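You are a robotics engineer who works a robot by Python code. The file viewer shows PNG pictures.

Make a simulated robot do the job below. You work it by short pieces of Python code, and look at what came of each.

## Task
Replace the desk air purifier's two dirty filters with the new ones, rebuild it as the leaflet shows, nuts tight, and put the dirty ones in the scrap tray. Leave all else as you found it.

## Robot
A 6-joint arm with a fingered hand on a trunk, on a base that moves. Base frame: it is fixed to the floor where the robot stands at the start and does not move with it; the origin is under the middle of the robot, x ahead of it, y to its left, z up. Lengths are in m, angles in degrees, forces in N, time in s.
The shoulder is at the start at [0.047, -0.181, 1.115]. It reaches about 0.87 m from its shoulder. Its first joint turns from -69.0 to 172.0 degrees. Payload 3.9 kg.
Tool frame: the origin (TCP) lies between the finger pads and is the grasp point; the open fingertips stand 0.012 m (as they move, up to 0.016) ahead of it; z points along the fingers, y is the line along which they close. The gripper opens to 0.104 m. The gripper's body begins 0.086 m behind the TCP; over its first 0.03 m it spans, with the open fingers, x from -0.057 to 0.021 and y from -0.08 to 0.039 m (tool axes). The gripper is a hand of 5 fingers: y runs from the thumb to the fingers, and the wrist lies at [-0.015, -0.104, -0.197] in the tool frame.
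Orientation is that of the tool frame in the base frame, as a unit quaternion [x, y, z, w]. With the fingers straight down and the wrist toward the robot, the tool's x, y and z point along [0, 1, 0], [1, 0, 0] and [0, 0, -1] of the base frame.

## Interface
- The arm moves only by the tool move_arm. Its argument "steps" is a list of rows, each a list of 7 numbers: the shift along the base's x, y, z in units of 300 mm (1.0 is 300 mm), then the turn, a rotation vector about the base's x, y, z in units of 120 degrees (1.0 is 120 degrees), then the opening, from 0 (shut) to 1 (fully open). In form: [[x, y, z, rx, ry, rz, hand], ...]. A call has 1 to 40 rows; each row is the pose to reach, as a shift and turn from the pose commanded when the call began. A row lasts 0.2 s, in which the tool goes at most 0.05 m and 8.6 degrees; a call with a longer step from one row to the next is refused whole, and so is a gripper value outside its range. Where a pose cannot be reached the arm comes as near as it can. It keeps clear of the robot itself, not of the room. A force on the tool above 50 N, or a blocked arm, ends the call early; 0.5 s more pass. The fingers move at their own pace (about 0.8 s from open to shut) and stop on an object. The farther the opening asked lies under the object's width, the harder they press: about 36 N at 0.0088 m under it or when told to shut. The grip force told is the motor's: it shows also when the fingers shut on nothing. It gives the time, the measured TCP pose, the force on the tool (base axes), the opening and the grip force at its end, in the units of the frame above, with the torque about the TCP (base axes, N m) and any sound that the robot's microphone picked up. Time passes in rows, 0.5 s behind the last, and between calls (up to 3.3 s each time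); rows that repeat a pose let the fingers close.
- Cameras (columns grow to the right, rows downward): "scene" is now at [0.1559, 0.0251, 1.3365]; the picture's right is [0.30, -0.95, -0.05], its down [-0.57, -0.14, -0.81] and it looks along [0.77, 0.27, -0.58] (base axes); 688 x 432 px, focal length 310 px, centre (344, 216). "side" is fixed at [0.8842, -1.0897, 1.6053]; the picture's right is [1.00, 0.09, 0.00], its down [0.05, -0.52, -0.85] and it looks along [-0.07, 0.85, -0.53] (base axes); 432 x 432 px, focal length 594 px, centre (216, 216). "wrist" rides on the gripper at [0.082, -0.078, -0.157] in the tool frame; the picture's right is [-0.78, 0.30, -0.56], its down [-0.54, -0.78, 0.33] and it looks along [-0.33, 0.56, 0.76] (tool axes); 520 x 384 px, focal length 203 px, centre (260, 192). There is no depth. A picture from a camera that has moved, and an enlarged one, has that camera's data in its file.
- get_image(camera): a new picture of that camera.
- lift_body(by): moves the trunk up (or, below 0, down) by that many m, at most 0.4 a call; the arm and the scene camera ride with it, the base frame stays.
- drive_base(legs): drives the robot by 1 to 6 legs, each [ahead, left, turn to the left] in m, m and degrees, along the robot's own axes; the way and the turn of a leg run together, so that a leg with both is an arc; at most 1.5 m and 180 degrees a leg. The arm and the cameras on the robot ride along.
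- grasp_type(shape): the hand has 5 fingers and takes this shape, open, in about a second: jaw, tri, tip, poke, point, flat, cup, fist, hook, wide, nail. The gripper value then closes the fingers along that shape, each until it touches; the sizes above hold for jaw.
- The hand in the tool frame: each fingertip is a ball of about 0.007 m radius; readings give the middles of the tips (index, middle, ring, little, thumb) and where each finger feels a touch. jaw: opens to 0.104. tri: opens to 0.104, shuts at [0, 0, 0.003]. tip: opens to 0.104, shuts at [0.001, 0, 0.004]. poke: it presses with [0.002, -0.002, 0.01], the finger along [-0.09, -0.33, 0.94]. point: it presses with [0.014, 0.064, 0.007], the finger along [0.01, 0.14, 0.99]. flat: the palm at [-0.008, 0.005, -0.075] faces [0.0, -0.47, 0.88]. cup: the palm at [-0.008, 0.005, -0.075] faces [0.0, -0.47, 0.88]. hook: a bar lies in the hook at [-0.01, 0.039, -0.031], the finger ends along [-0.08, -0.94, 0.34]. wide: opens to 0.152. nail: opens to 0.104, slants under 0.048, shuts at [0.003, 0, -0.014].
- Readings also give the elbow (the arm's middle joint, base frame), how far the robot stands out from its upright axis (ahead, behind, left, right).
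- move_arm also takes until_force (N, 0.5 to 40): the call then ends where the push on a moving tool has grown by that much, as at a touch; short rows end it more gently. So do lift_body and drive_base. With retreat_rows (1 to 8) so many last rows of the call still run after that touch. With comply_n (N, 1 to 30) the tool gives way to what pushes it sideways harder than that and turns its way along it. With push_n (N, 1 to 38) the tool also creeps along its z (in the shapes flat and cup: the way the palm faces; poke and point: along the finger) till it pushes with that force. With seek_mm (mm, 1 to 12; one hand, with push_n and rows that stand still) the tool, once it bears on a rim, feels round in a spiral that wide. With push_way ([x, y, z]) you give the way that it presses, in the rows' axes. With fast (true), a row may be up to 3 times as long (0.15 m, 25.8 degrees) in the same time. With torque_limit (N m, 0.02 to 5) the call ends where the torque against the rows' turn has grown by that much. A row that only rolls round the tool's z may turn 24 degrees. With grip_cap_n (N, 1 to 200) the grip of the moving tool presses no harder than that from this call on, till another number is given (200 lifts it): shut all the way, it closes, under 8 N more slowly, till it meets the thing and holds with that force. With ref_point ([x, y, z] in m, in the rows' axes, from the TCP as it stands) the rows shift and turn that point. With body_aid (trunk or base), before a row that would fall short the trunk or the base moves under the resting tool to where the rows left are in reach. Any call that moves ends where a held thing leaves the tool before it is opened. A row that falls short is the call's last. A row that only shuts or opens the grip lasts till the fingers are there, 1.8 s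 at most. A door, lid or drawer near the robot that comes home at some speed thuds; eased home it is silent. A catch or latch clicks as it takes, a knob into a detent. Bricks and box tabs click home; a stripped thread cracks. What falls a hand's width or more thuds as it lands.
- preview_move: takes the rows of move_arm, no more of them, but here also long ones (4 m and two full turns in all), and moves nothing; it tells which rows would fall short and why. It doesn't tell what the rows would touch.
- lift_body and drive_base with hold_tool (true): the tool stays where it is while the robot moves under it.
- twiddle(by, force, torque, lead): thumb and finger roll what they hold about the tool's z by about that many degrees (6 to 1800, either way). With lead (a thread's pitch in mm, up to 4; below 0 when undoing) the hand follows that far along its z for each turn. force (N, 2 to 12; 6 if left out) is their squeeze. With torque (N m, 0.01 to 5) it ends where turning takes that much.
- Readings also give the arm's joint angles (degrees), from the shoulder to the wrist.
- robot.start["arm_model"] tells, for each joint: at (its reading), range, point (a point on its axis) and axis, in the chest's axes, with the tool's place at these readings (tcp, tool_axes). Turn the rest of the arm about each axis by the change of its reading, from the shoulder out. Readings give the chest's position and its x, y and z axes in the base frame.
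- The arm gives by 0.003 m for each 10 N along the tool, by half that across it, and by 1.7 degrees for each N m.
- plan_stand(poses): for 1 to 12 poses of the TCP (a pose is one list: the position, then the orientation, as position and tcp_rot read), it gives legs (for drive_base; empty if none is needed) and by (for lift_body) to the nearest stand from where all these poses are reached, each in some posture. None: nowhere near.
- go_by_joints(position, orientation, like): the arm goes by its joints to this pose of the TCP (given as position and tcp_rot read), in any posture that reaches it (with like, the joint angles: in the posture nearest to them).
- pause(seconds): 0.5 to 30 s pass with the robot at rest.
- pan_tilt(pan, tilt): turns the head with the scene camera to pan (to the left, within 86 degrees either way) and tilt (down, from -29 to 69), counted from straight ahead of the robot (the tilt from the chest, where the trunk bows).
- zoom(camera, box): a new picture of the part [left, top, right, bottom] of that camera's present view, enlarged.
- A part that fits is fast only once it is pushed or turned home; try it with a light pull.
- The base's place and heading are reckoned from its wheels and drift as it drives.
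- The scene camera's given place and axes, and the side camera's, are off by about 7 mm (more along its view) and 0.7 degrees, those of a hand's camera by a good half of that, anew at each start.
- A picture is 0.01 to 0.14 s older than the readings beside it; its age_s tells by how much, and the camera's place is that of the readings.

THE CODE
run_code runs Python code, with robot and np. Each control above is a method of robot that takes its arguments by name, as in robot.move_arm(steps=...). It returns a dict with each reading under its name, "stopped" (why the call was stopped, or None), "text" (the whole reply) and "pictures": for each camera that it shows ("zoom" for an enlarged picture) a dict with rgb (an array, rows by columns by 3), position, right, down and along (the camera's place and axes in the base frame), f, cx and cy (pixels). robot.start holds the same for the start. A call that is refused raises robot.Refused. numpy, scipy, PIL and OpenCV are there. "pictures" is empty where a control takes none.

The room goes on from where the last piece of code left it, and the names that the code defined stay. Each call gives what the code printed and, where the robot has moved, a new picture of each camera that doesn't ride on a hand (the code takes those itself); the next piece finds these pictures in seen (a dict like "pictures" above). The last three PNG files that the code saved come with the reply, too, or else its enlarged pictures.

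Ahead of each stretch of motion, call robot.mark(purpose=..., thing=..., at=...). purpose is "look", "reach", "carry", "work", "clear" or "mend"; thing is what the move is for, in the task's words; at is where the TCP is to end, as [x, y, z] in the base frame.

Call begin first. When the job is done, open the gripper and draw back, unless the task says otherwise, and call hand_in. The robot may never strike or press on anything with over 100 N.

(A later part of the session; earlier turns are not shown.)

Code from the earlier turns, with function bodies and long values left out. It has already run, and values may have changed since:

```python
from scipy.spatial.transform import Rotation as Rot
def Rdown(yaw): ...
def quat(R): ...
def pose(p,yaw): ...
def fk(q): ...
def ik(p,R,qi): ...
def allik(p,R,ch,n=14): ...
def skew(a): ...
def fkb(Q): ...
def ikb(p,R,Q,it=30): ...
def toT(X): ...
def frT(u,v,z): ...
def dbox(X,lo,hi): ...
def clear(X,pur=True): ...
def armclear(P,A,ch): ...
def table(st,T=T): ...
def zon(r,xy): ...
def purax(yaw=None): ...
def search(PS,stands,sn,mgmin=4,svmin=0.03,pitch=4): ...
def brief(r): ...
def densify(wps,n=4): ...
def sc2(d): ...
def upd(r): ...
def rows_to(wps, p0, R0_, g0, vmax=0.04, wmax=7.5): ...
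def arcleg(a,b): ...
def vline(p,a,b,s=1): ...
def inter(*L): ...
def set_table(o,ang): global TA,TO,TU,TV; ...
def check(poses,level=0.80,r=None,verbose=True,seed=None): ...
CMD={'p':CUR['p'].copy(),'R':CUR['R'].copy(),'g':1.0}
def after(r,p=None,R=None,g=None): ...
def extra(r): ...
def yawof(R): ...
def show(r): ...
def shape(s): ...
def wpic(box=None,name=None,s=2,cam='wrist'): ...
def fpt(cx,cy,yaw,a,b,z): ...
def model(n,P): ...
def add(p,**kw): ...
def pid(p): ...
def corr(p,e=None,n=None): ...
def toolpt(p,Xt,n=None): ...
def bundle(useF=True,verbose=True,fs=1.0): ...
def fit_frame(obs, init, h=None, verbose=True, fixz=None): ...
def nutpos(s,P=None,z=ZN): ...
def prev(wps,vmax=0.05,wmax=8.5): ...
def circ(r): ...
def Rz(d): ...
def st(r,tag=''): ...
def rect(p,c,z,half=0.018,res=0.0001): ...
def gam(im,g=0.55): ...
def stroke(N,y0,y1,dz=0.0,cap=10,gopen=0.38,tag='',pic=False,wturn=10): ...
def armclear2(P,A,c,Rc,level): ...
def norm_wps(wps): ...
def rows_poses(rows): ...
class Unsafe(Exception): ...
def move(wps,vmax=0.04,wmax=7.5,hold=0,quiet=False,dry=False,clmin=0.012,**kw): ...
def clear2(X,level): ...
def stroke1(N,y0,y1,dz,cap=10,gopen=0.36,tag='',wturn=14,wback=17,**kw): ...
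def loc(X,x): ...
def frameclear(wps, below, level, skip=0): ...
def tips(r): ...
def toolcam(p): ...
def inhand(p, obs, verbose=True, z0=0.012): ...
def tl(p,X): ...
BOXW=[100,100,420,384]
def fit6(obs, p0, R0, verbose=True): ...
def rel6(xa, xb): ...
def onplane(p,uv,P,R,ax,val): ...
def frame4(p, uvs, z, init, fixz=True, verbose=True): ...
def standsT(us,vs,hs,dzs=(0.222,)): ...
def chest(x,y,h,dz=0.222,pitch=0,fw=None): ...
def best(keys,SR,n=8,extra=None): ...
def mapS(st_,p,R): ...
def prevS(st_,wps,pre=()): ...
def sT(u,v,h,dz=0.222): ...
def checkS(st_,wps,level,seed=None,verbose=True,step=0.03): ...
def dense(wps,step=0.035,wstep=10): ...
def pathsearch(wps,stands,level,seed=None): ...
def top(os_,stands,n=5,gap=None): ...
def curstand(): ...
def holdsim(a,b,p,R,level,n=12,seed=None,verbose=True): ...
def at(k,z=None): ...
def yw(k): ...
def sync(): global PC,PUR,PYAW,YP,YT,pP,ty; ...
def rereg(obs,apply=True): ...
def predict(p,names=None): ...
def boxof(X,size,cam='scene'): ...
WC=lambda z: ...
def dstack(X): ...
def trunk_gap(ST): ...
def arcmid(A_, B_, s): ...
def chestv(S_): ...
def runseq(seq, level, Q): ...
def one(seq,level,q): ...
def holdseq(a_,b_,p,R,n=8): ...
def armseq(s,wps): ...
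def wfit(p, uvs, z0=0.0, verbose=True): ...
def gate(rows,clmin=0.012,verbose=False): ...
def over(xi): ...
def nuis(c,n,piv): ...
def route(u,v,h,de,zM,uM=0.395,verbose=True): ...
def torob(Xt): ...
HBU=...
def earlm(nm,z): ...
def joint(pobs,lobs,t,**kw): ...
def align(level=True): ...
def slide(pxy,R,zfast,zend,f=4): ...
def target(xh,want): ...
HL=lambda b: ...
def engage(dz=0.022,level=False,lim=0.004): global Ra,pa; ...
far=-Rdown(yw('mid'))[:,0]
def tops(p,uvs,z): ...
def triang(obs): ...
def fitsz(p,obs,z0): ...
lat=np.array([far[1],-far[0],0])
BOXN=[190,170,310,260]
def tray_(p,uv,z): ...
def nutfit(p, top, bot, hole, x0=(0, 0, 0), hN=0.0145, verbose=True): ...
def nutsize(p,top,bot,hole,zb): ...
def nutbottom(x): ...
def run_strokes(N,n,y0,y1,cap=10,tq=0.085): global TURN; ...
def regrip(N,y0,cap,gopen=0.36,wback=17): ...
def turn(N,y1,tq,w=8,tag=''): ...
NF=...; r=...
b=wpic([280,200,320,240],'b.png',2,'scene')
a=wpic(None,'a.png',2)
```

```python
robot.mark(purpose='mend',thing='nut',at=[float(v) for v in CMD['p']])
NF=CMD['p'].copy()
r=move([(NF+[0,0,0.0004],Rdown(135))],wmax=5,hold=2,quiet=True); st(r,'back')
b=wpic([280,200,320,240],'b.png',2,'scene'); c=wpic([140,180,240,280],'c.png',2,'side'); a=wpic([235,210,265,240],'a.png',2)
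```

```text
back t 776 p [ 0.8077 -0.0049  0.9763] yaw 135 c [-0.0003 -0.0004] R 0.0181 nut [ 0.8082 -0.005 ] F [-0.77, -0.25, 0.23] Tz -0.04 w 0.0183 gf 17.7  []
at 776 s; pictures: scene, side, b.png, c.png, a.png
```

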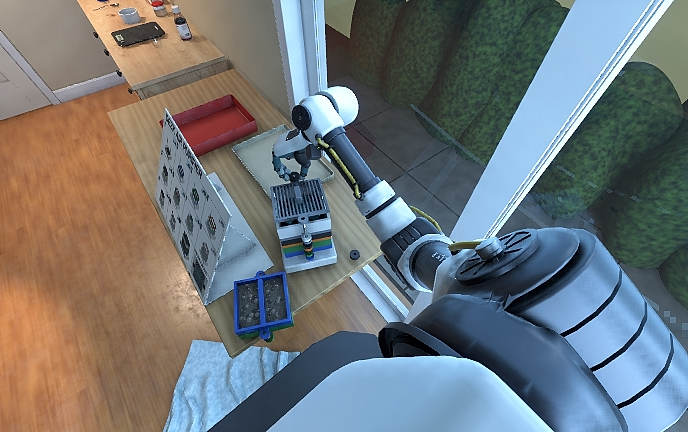

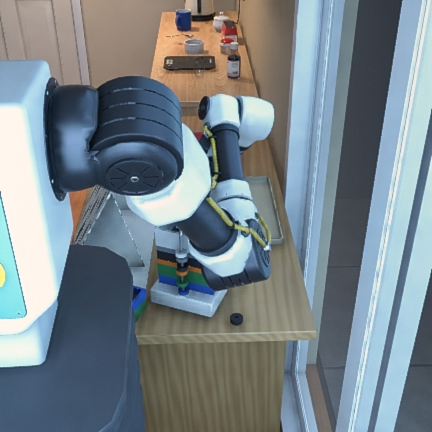

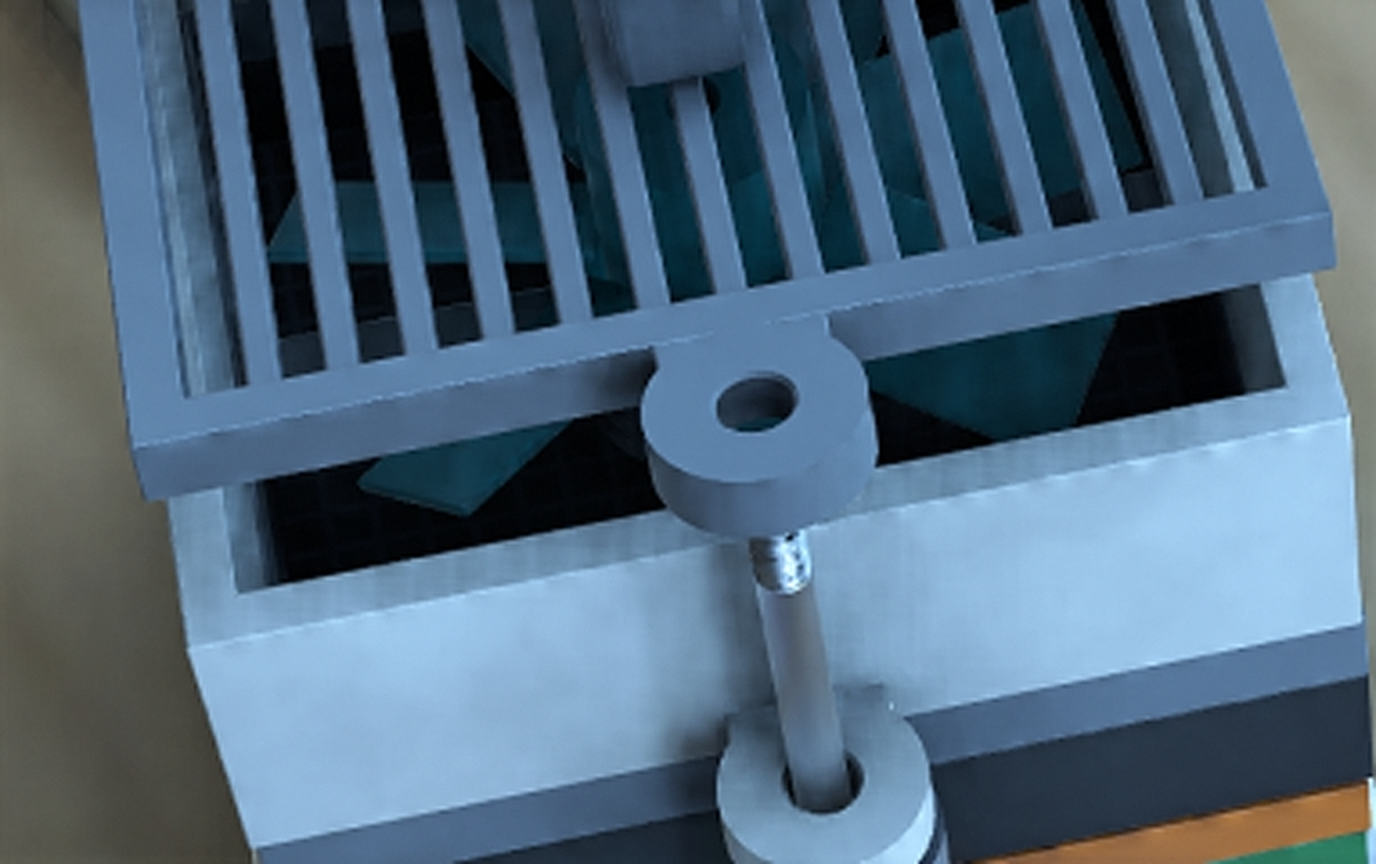

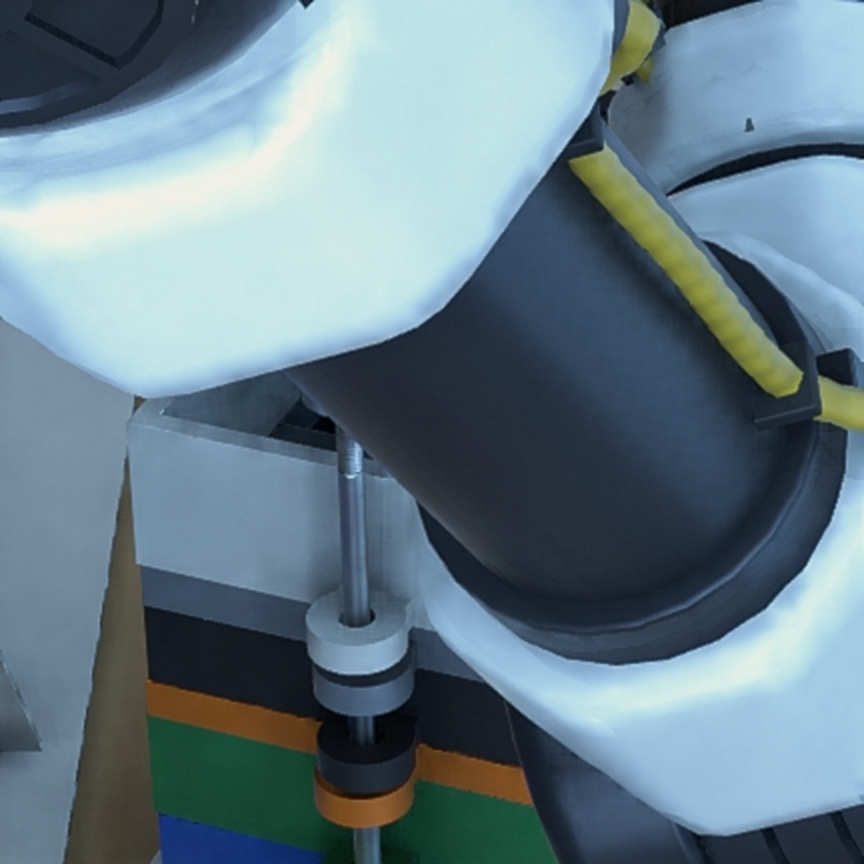

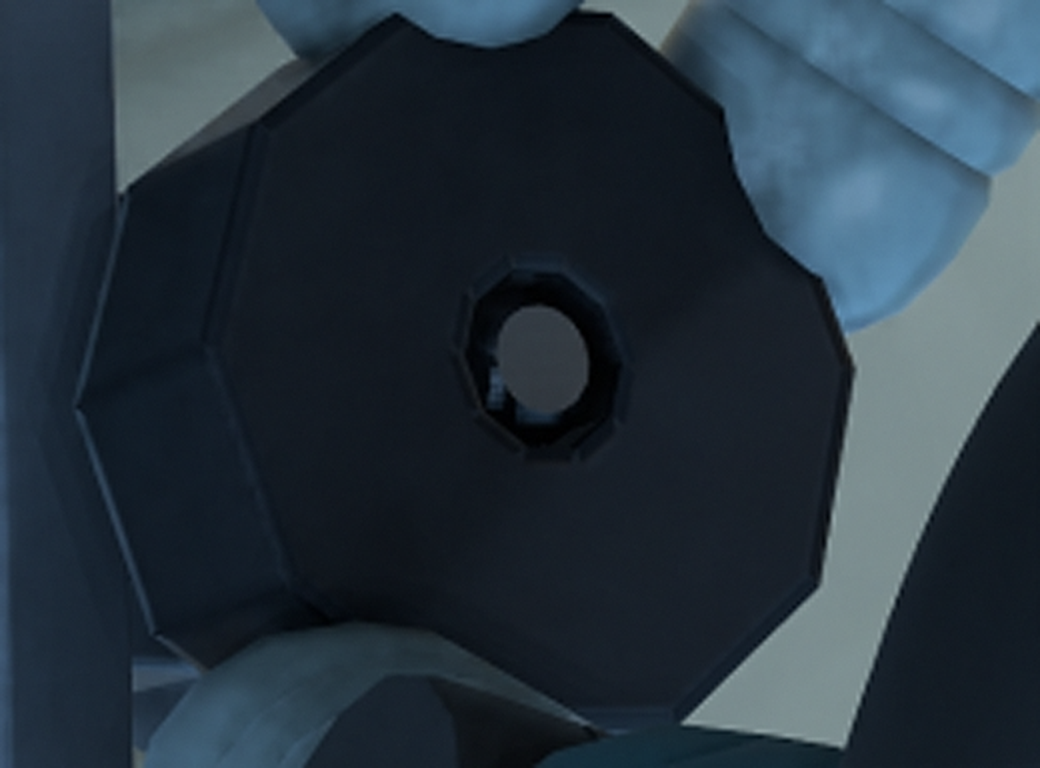

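```python
r=move([(NF+[0,0,0.0005],Rdown(178))],wmax=6,hold=2,quiet=True); st(r,'back')
b=wpic([280,200,320,240],'b.png',2,'scene'); c=wpic([140,180,240,280],'c.png',2,'side'); a=wpic(BOXN,'a.png',2)
```

```text
back t 778 p [ 0.8065 -0.0034  0.9747] yaw 178 c [ 0.0009 -0.0007] R 0.0178 nut [ 0.8072 -0.0044] F [-1.96, -0.01, 0.25] Tz -0.07 w 0.0179 gf 17.3  []
at 778 s; pictures: scene, side, b.png, c.png, a.png
```

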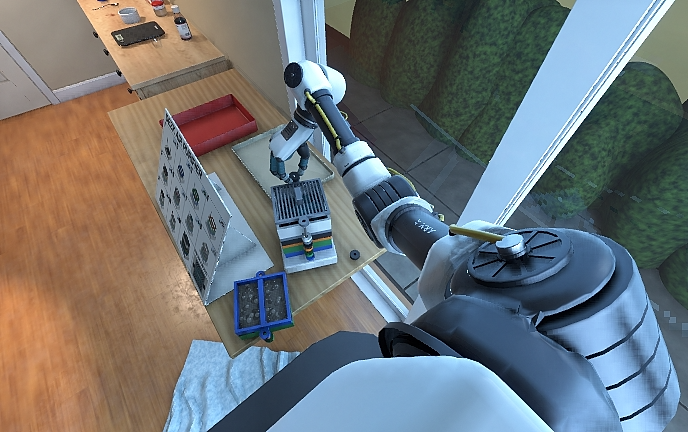

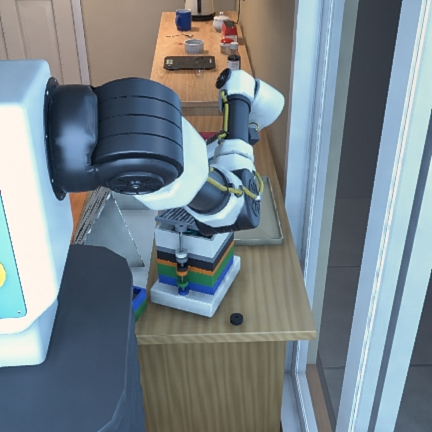

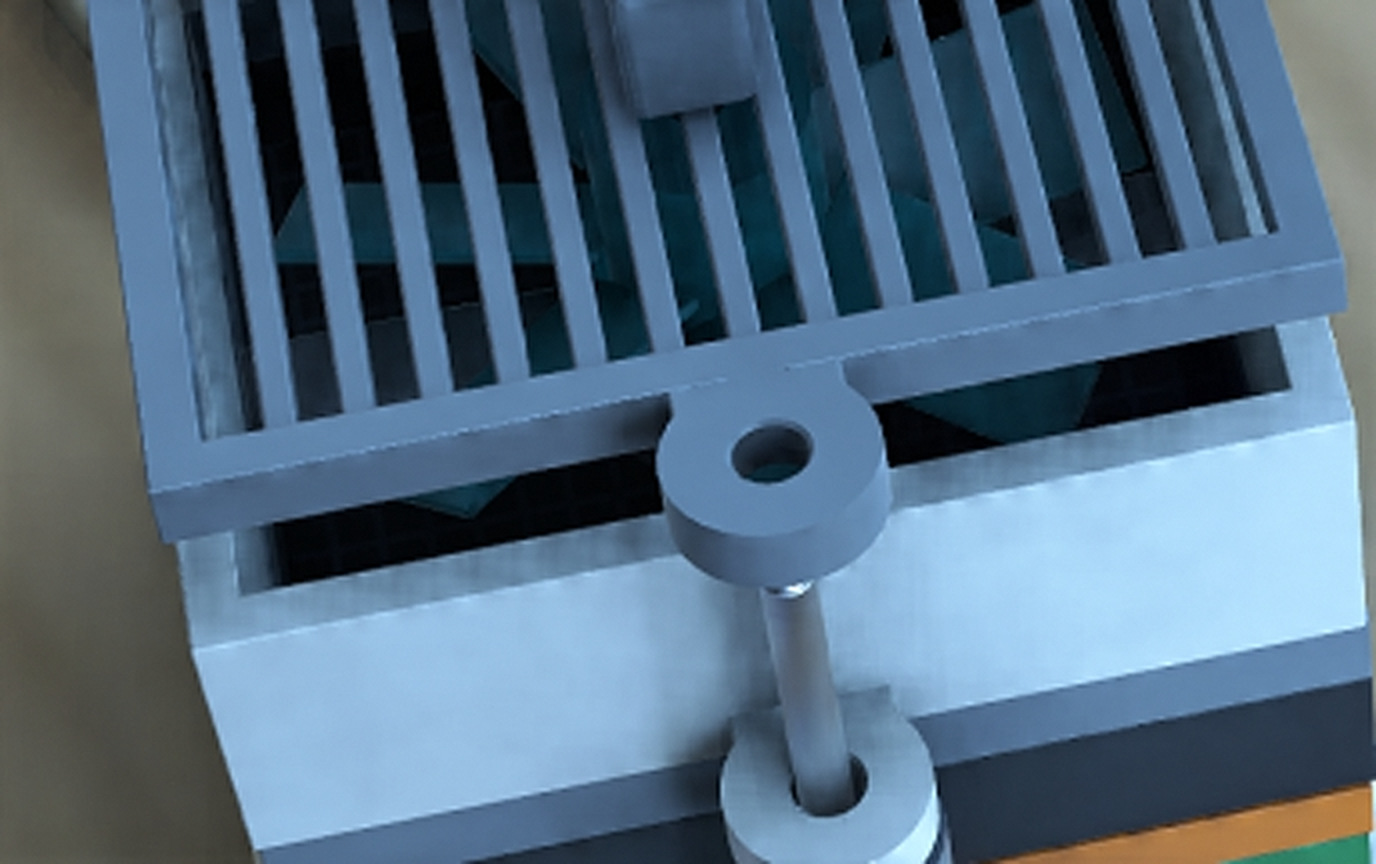

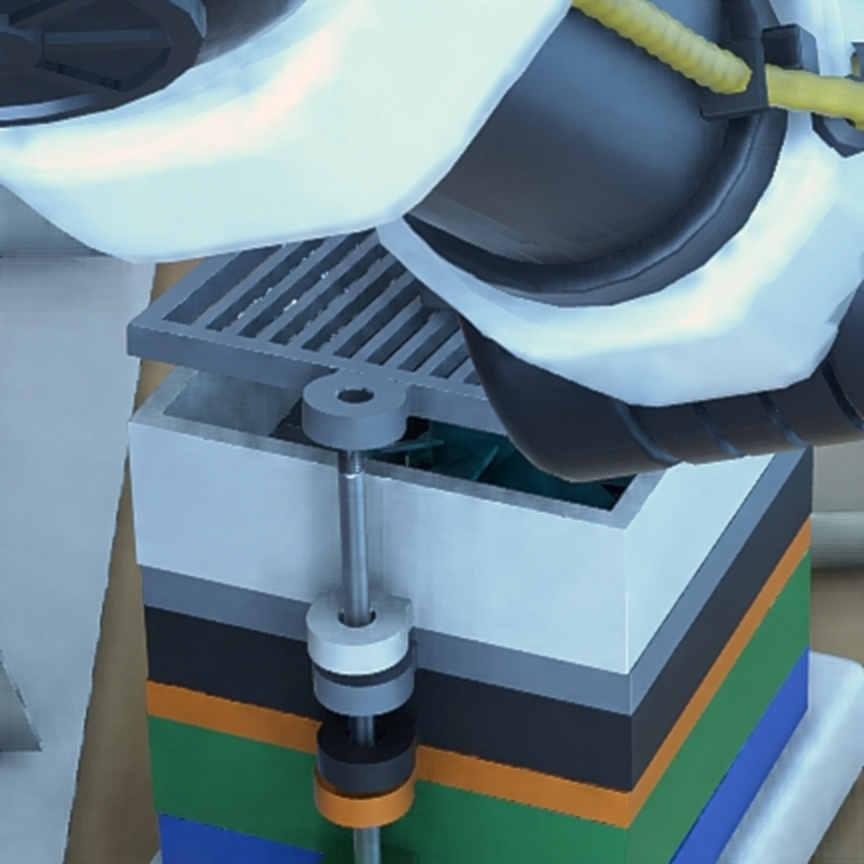

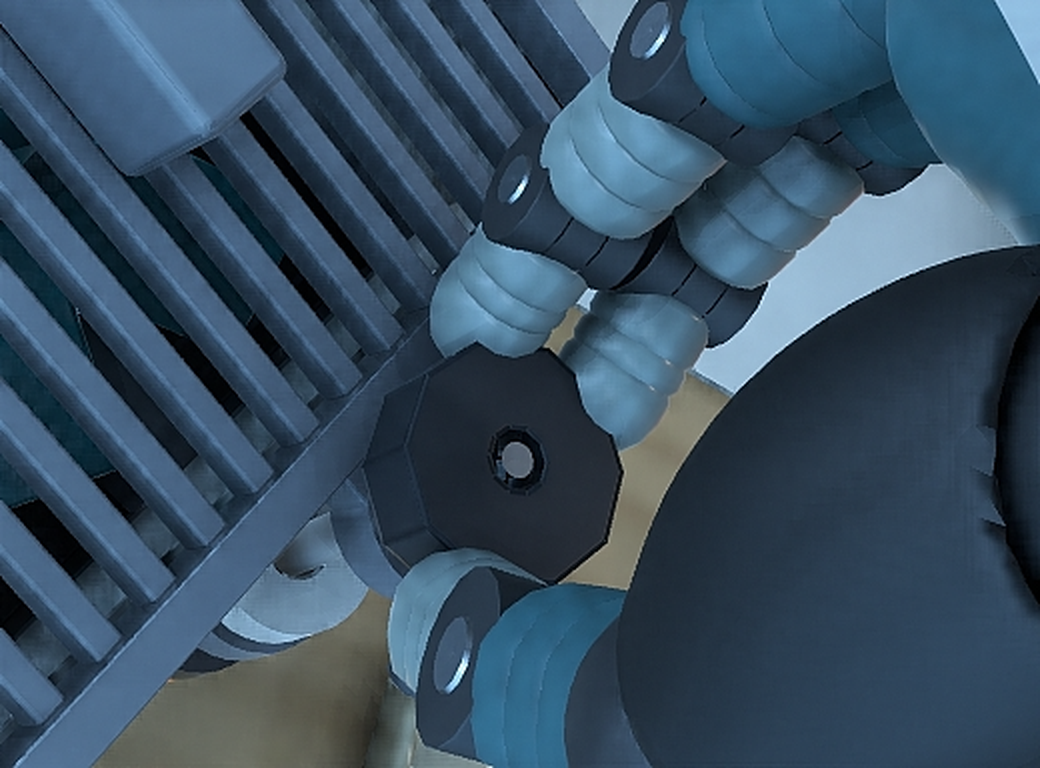

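```python
NF=CMD['p']+[-0.0004,0,0.0002]
r=regrip(NF,58,12)
r=move([(NF+[0,0,0.0004],Rdown(177))],wmax=9,hold=2,quiet=True); st(r,'back')
b=wpic([280,200,320,240],'b.png',2,'scene'); c=wpic([140,180,240,280],'c.png',2,'side'); a=wpic(BOXN,'a.png',2)
```

```text
back t 786 p [ 0.8077 -0.0039  0.9762] yaw 177 c [0.0001 0.0005] R 0.0180 nut [ 0.8072 -0.004 ] F [-1.07, -1.31, -0.29] Tz -0.03 w 0.0189 gf 11.6  []
at 786 s; pictures: scene, side, b.png, c.png, a.png
```

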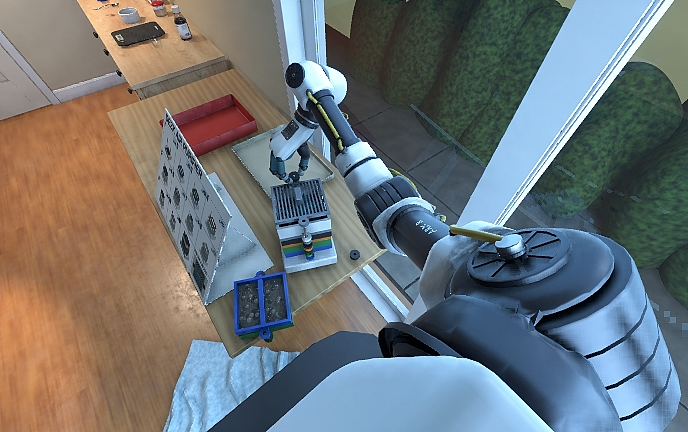

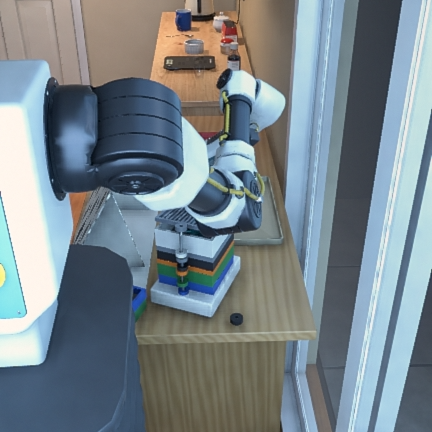

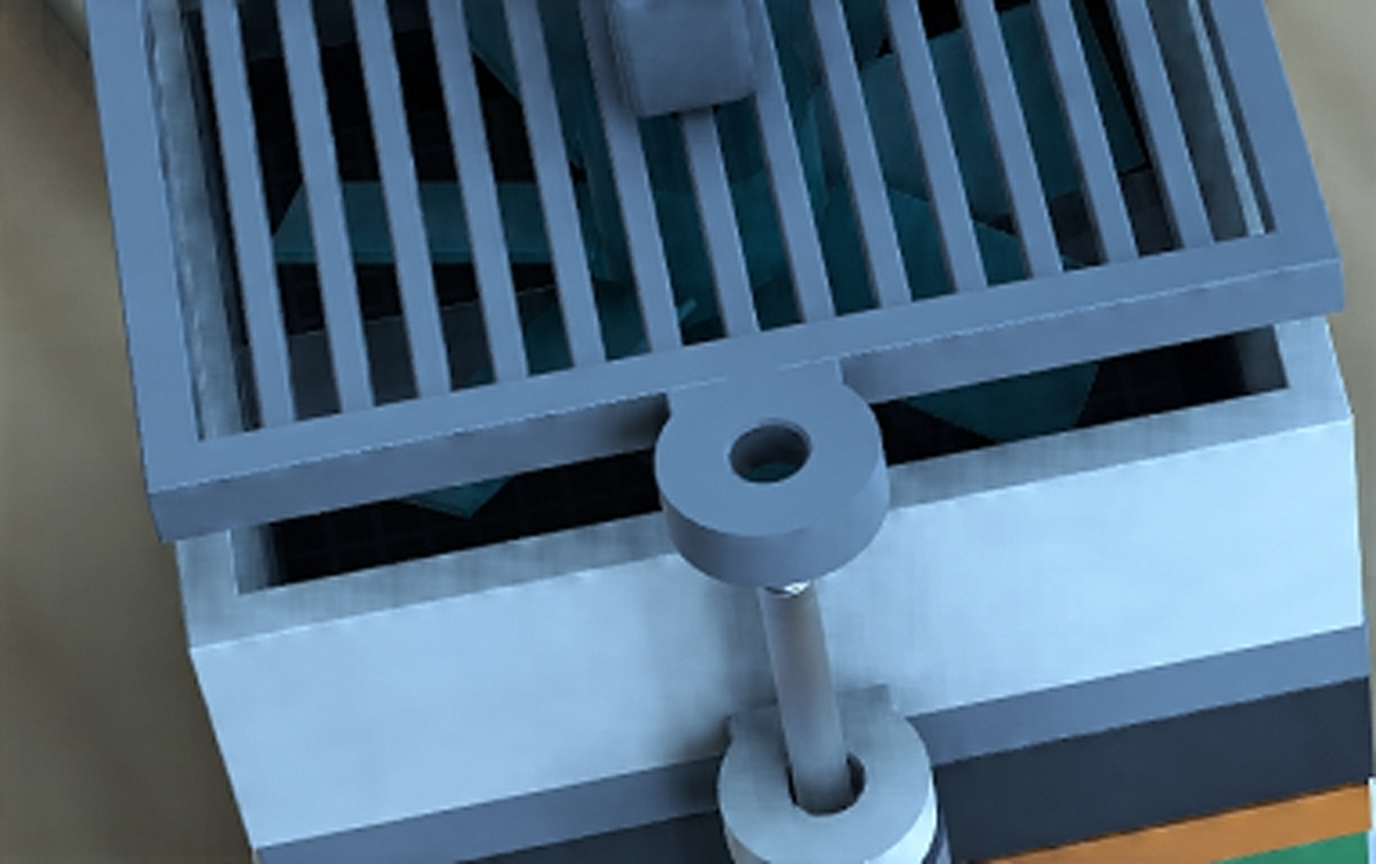

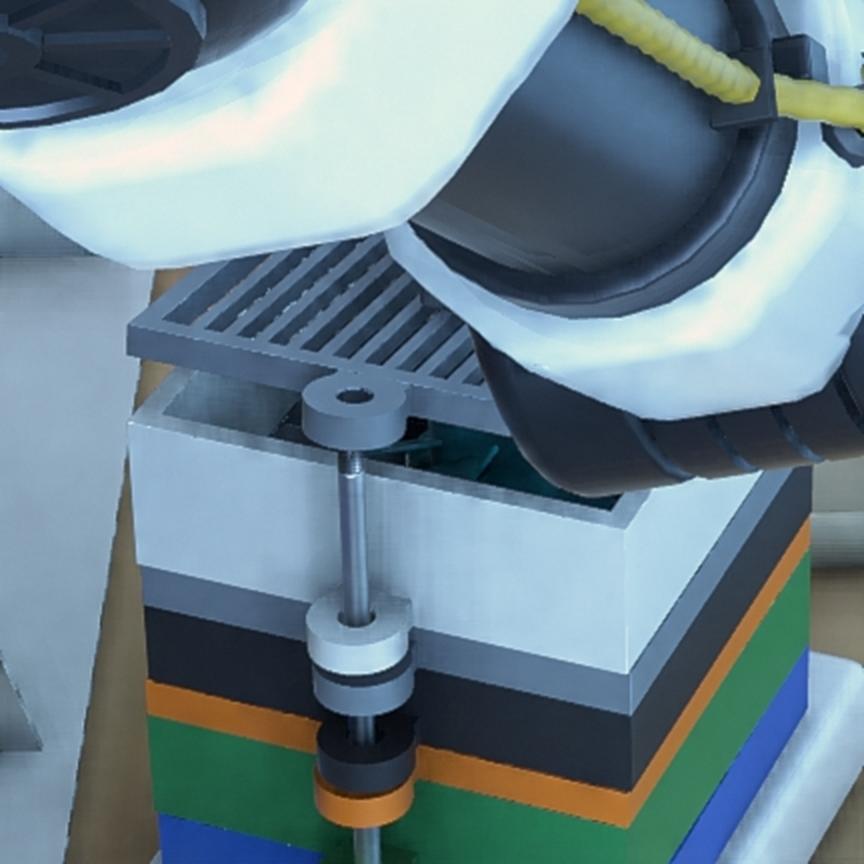

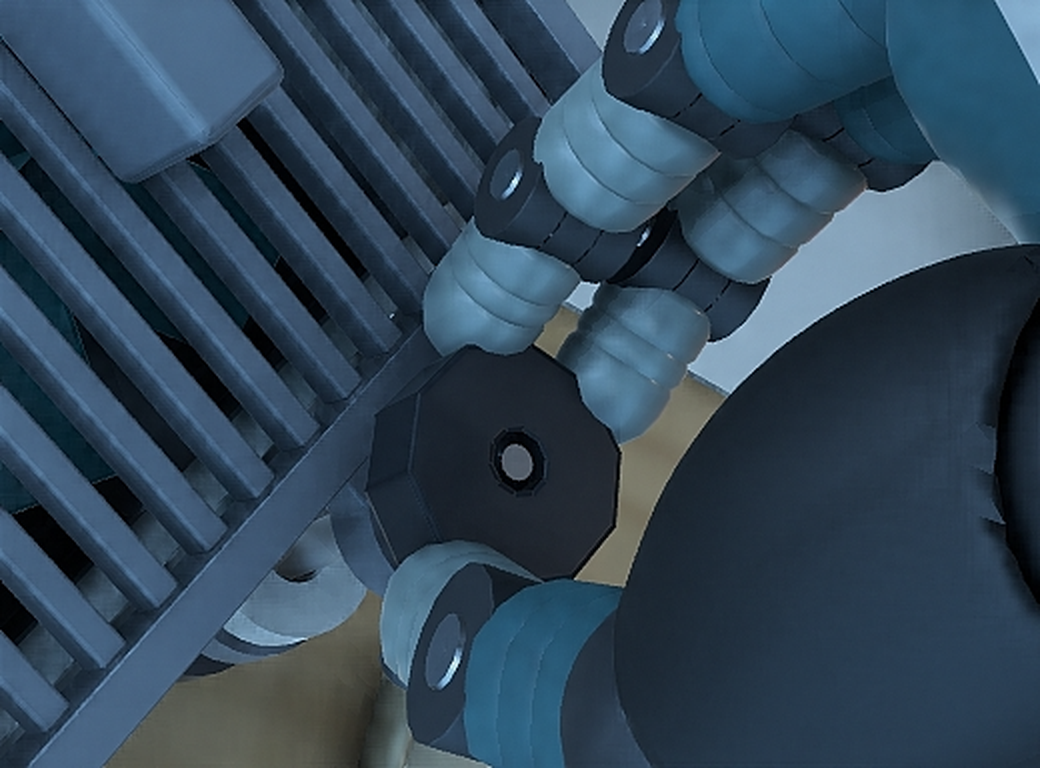

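```python
a=wpic([235,210,265,240],'a.png',2)
cen=np.array([0.7818,-0.0742,0.954]); piv=cen+far*0.0615
def gpose(th,shift=0.0,yoff=0.003):
    M=Rot.from_rotvec(-lat*np.radians(th)).as_matrix()
    p=cen+[0,0,0.0206]-lat*yoff
    return piv+M@(p-piv)-far*shift, M@Rdown(160)
print([ (np.round(gpose(t_)[0],4),gpose(t_)[1][:,2].round(3)) for t_ in (0,8.8)])
p0=CMD['p'].copy()
W=[(p0,CMD['R'],0.36),(p0+[0,0,0.03],Rdown(172),0.34),(gpose(8.8)[0]+[0,0,0.026]+far*0.01,gpose(6)[1],0.32),(gpose(8.8)[0]+[0,0,0.008],gpose(8.8)[1],0.3),(gpose(8.8)[0],gpose(8.8)[1],0.3)]
move(W,dry='v')
```

```text
[(array([ 0.779 , -0.0732,  0.9746]), array([ 0.,  0., -1.])), (array([ 0.7803, -0.0695,  0.9838]), array([-0.052, -0.144, -0.988]))]
[0.33  0.218 0.976] [  40.   21.    0.   69.   56. -106.  -76.] elT [ 0.35 -0.08  1.13] err 0.000 cl 0.114 mg 9 sv 0.078
[0.33  0.218 1.006] [  39.   22.    0.   76.   58. -106.  -67.] elT [ 0.36 -0.09  1.13] err 0.000 cl 0.114 mg 9 sv 0.086
[0.318 0.19  1.008] [  33.   24.    0.   87.   61. -105.  -55.] elT [ 0.37 -0.11  1.11] err 0.000 cl 0.119 mg 10 sv 0.096
[0.305 0.162 1.01 ] [  27.   26.    0.   96.   63. -104.  -44.] elT [ 0.38 -0.14  1.09] err 0.000 cl 0.108 mg 11 sv 0.098
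[0.301 0.153 0.992] [  26.   25.    0.   95.   64. -104.  -44.] elT [ 0.38 -0.15  1.09] err 0.000 cl 0.111 mg 11 sv 0.099
[0.301 0.153 0.984] [  25.   25.    0.   94.   63. -103.  -45.] elT [ 0.38 -0.15  1.09] err 0.000 cl 0.113 mg 12 sv 0.100
True err 0.0000 cl 0.108 mg 8.8 sv 0.078 | every row is in reach 6 rows
at 786 s; pictures: scene, side, a.png
```

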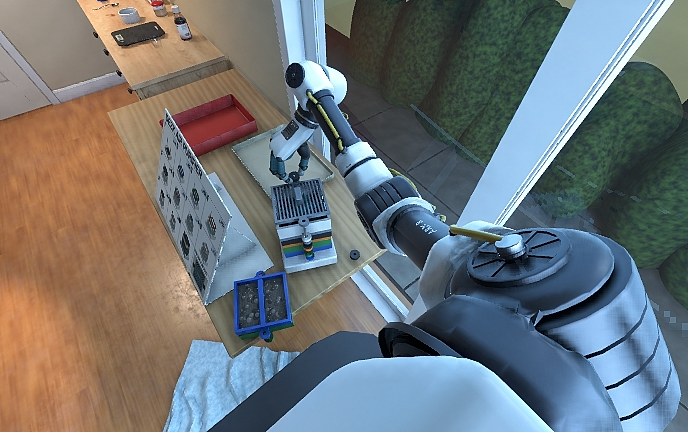

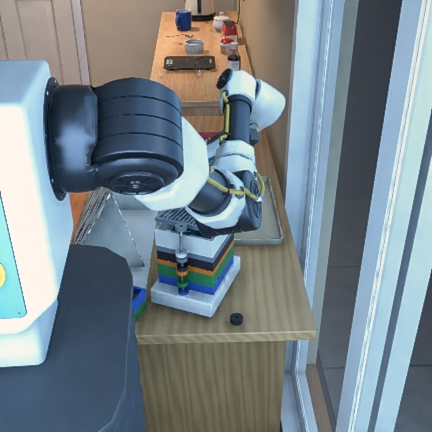

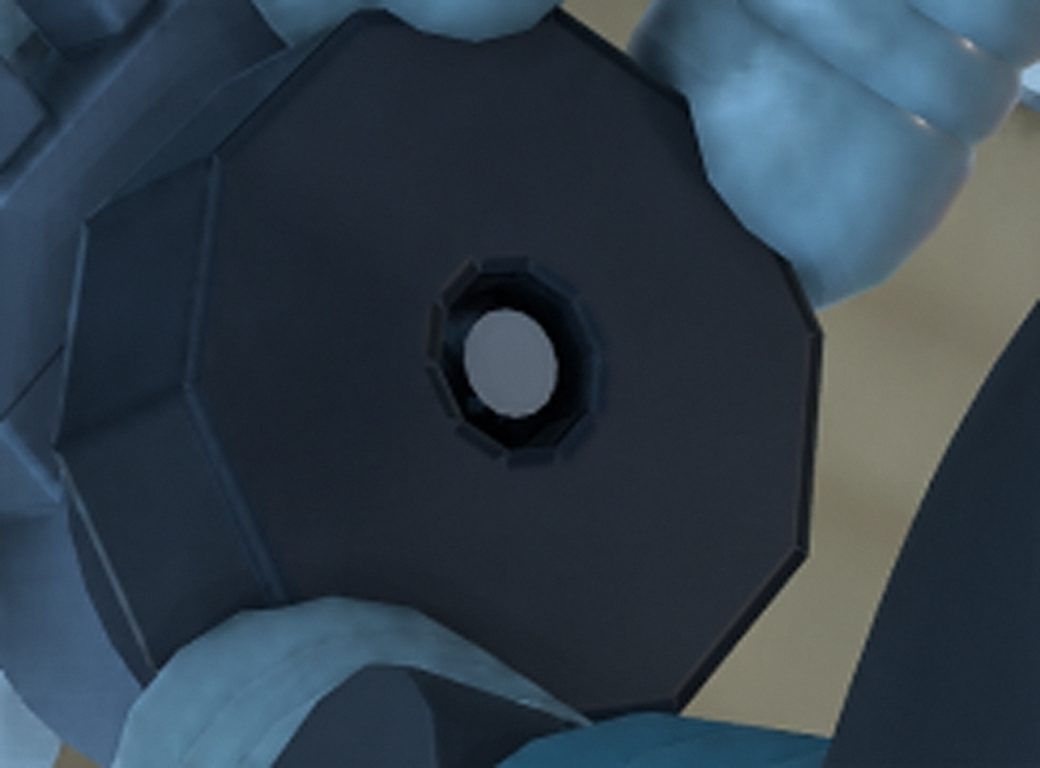

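```python
robot.mark(purpose='mend',thing='grille',at=[float(v) for v in gpose(8.8)[0]])
W[2]=(gpose(8.8)[0]+[0,0,0.026]+far*0.008,gpose(6)[1],0.32)
r=move(W,vmax=0.025,hold=1,quiet=True); tips(r)
b=wpic([275,175,335,235],'b.png',2,'scene'); a=wpic(BOXW,'a.png',2); a2=wpic([155,160,225,230],'c.png')
```

```text
tips [[0.0079, 0.0223, 0.0041], [-0.0099, 0.023, 0.0035], [-0.0242, -0.0075, -0.0558], [0.0, -0.0236, 0.0029]] [] F [-0.2, -0.3, -0.1] w 0.0302 gf 0.1 p [ 0.7813 -0.0696  0.9842]
at 789 s; pictures: scene, side, b.png, a.png, c.png
```

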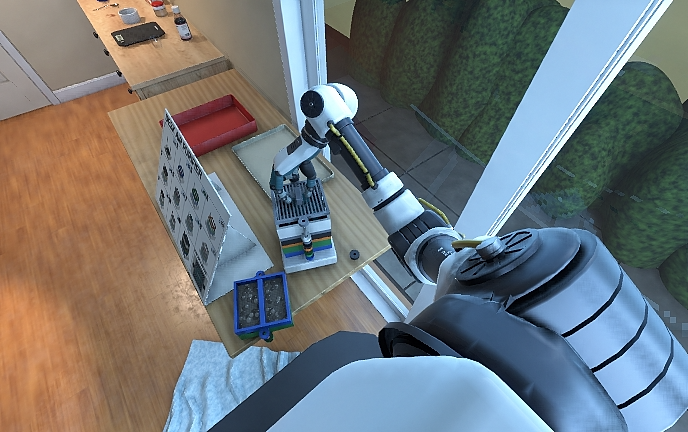

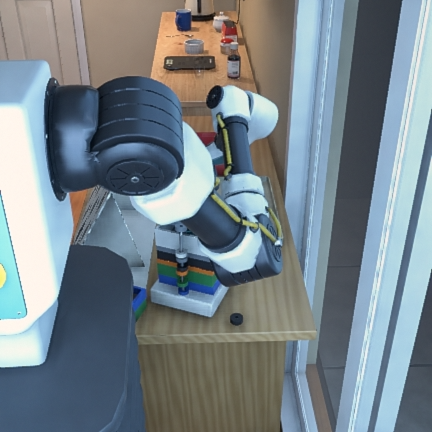

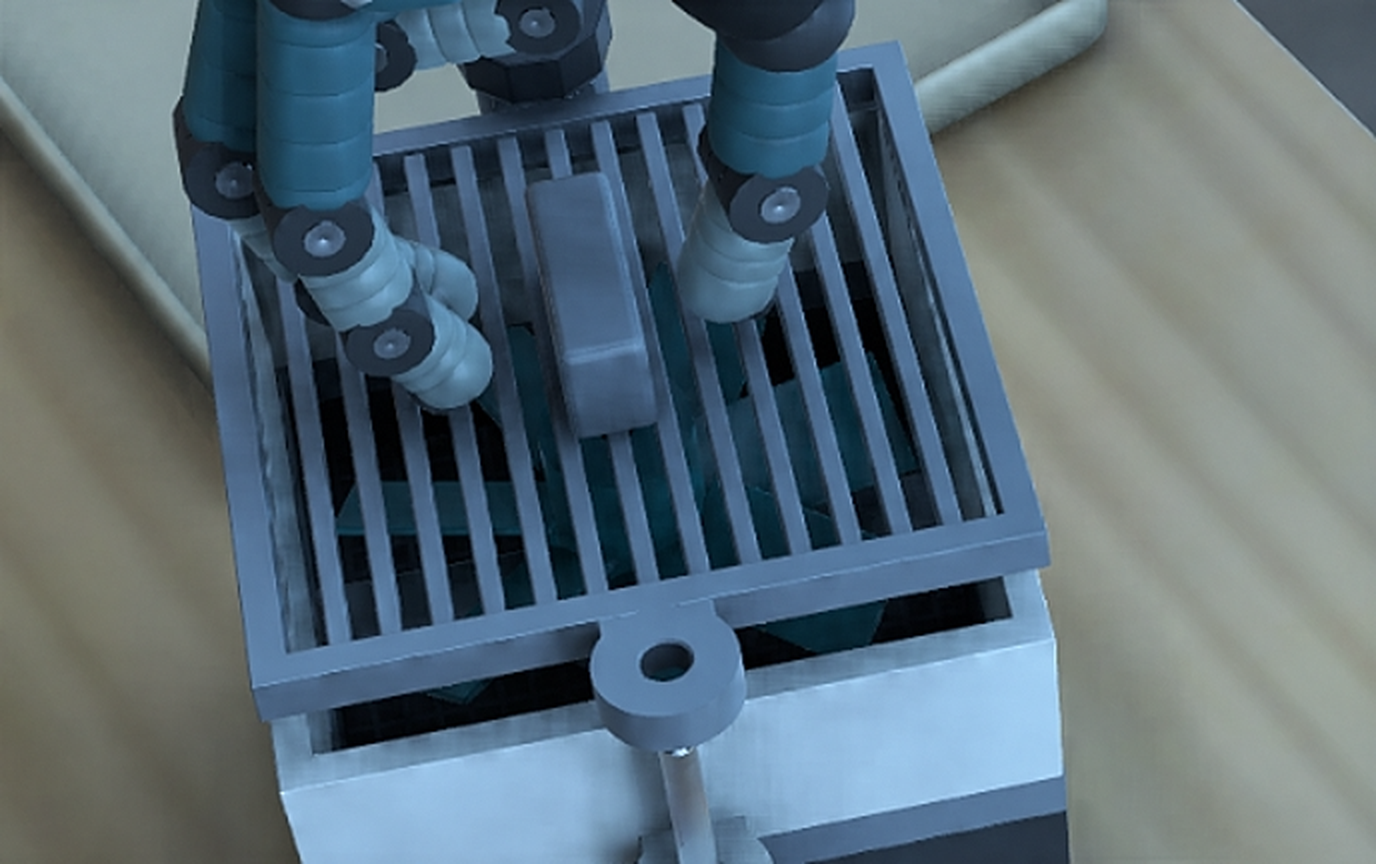

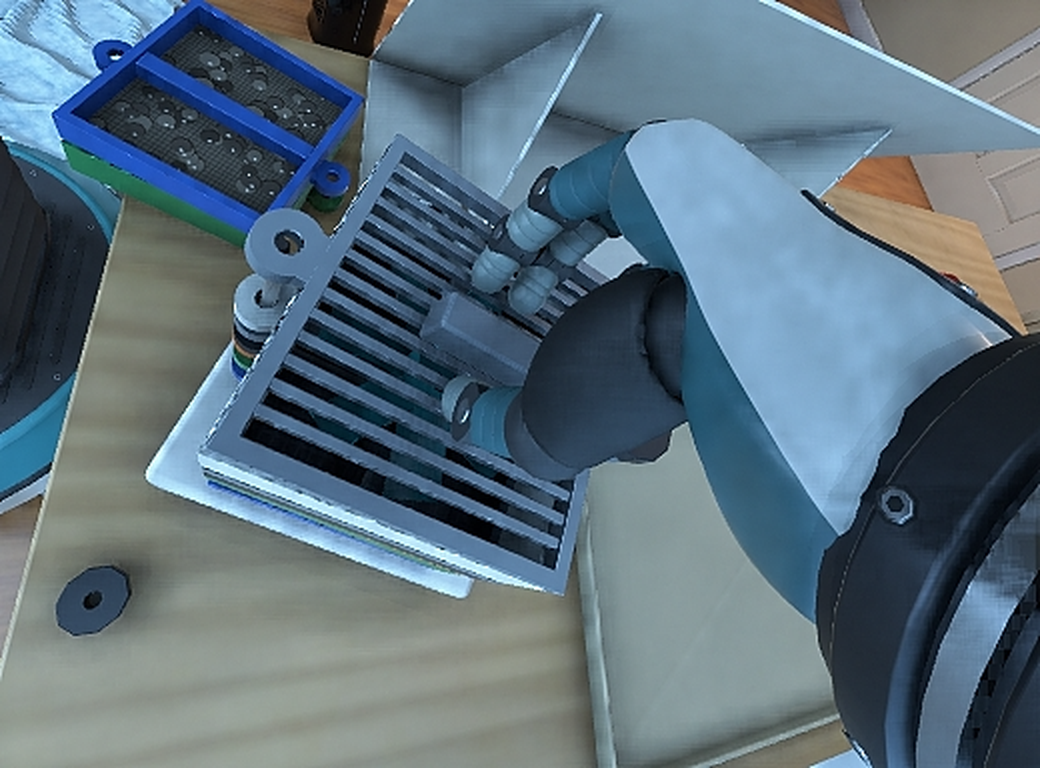

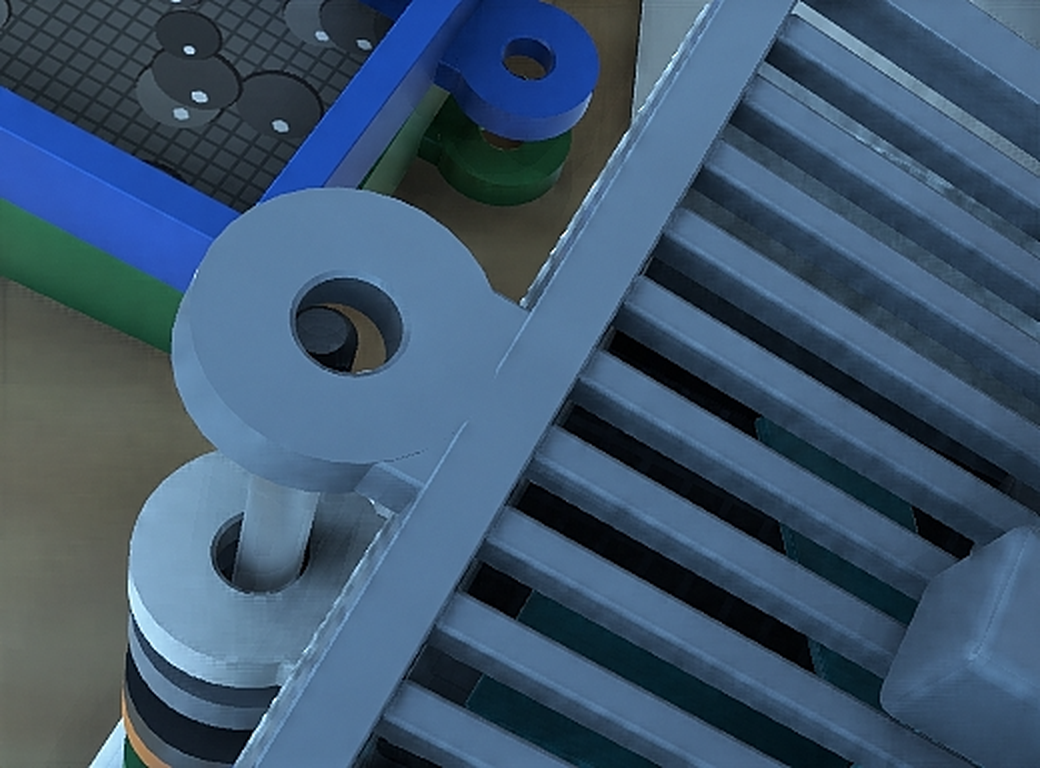

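```python
g0=gpose(8.8)
r=move([(g0[0],g0[1],0.0)],hold=1,grip_cap_n=8,quiet=True); tips(r)
W=[(gpose(8.2,0.0009)[0]-lat*0.0004,gpose(8.2)[1]),(gpose(4,0.0007)[0]-lat*0.0004,gpose(4)[1]),(gpose(0,0.0003)[0]-lat*0.0004-[0,0,0.0005],gpose(0)[1])]
r=move(W,vmax=0.0015,wmax=1.2,hold=2,until_force=4,quiet=True); tips(r); print(r['wrist_torque'])
b=wpic([275,175,335,235],'b.png',2,'scene'); a=wpic(BOXW,'a.png',2); c=wpic([140,180,240,280],'c.png',2,'side')
```

```text
tips [[0.0099, 0.009, 0.004], [-0.009, 0.011, 0.0038], [-0.025, -0.0068, -0.0577], [0.0001, -0.0142, 0.0028]] ['touch: [[0.0087, 0.0044, 0.0032], [-0.0092, 0.0046, 0.0046], -, -, [-0.0001, -0.0093, 0.0029]]'] F [-0.35, 0.24, 0.44] w 0.0087 gf 8.4 p [ 0.7816 -0.0697  0.984 ]
   tips [[0.0092, 0.0086, 0.0042], [-0.0097, 0.01, 0.0044], [-0.0253, -0.0054, -0.0653], [-0.0002, -0.0146, 0.0031]] ['touch: [[0.0094, 0.0046, 0.0038], [-0.0084, 0.0047, 0.0044], -, -, [-0.0007, -0.0092, 0.0026]]'] F [-0.28, 0.42, 1.7] w 0.0086 gf 8.4 p [ 0.7807 -0.0734  0.9751]
[-0.01, 0.03, -0.02]
at 793 s; pictures: scene, side, b.png, a.png, c.png
```

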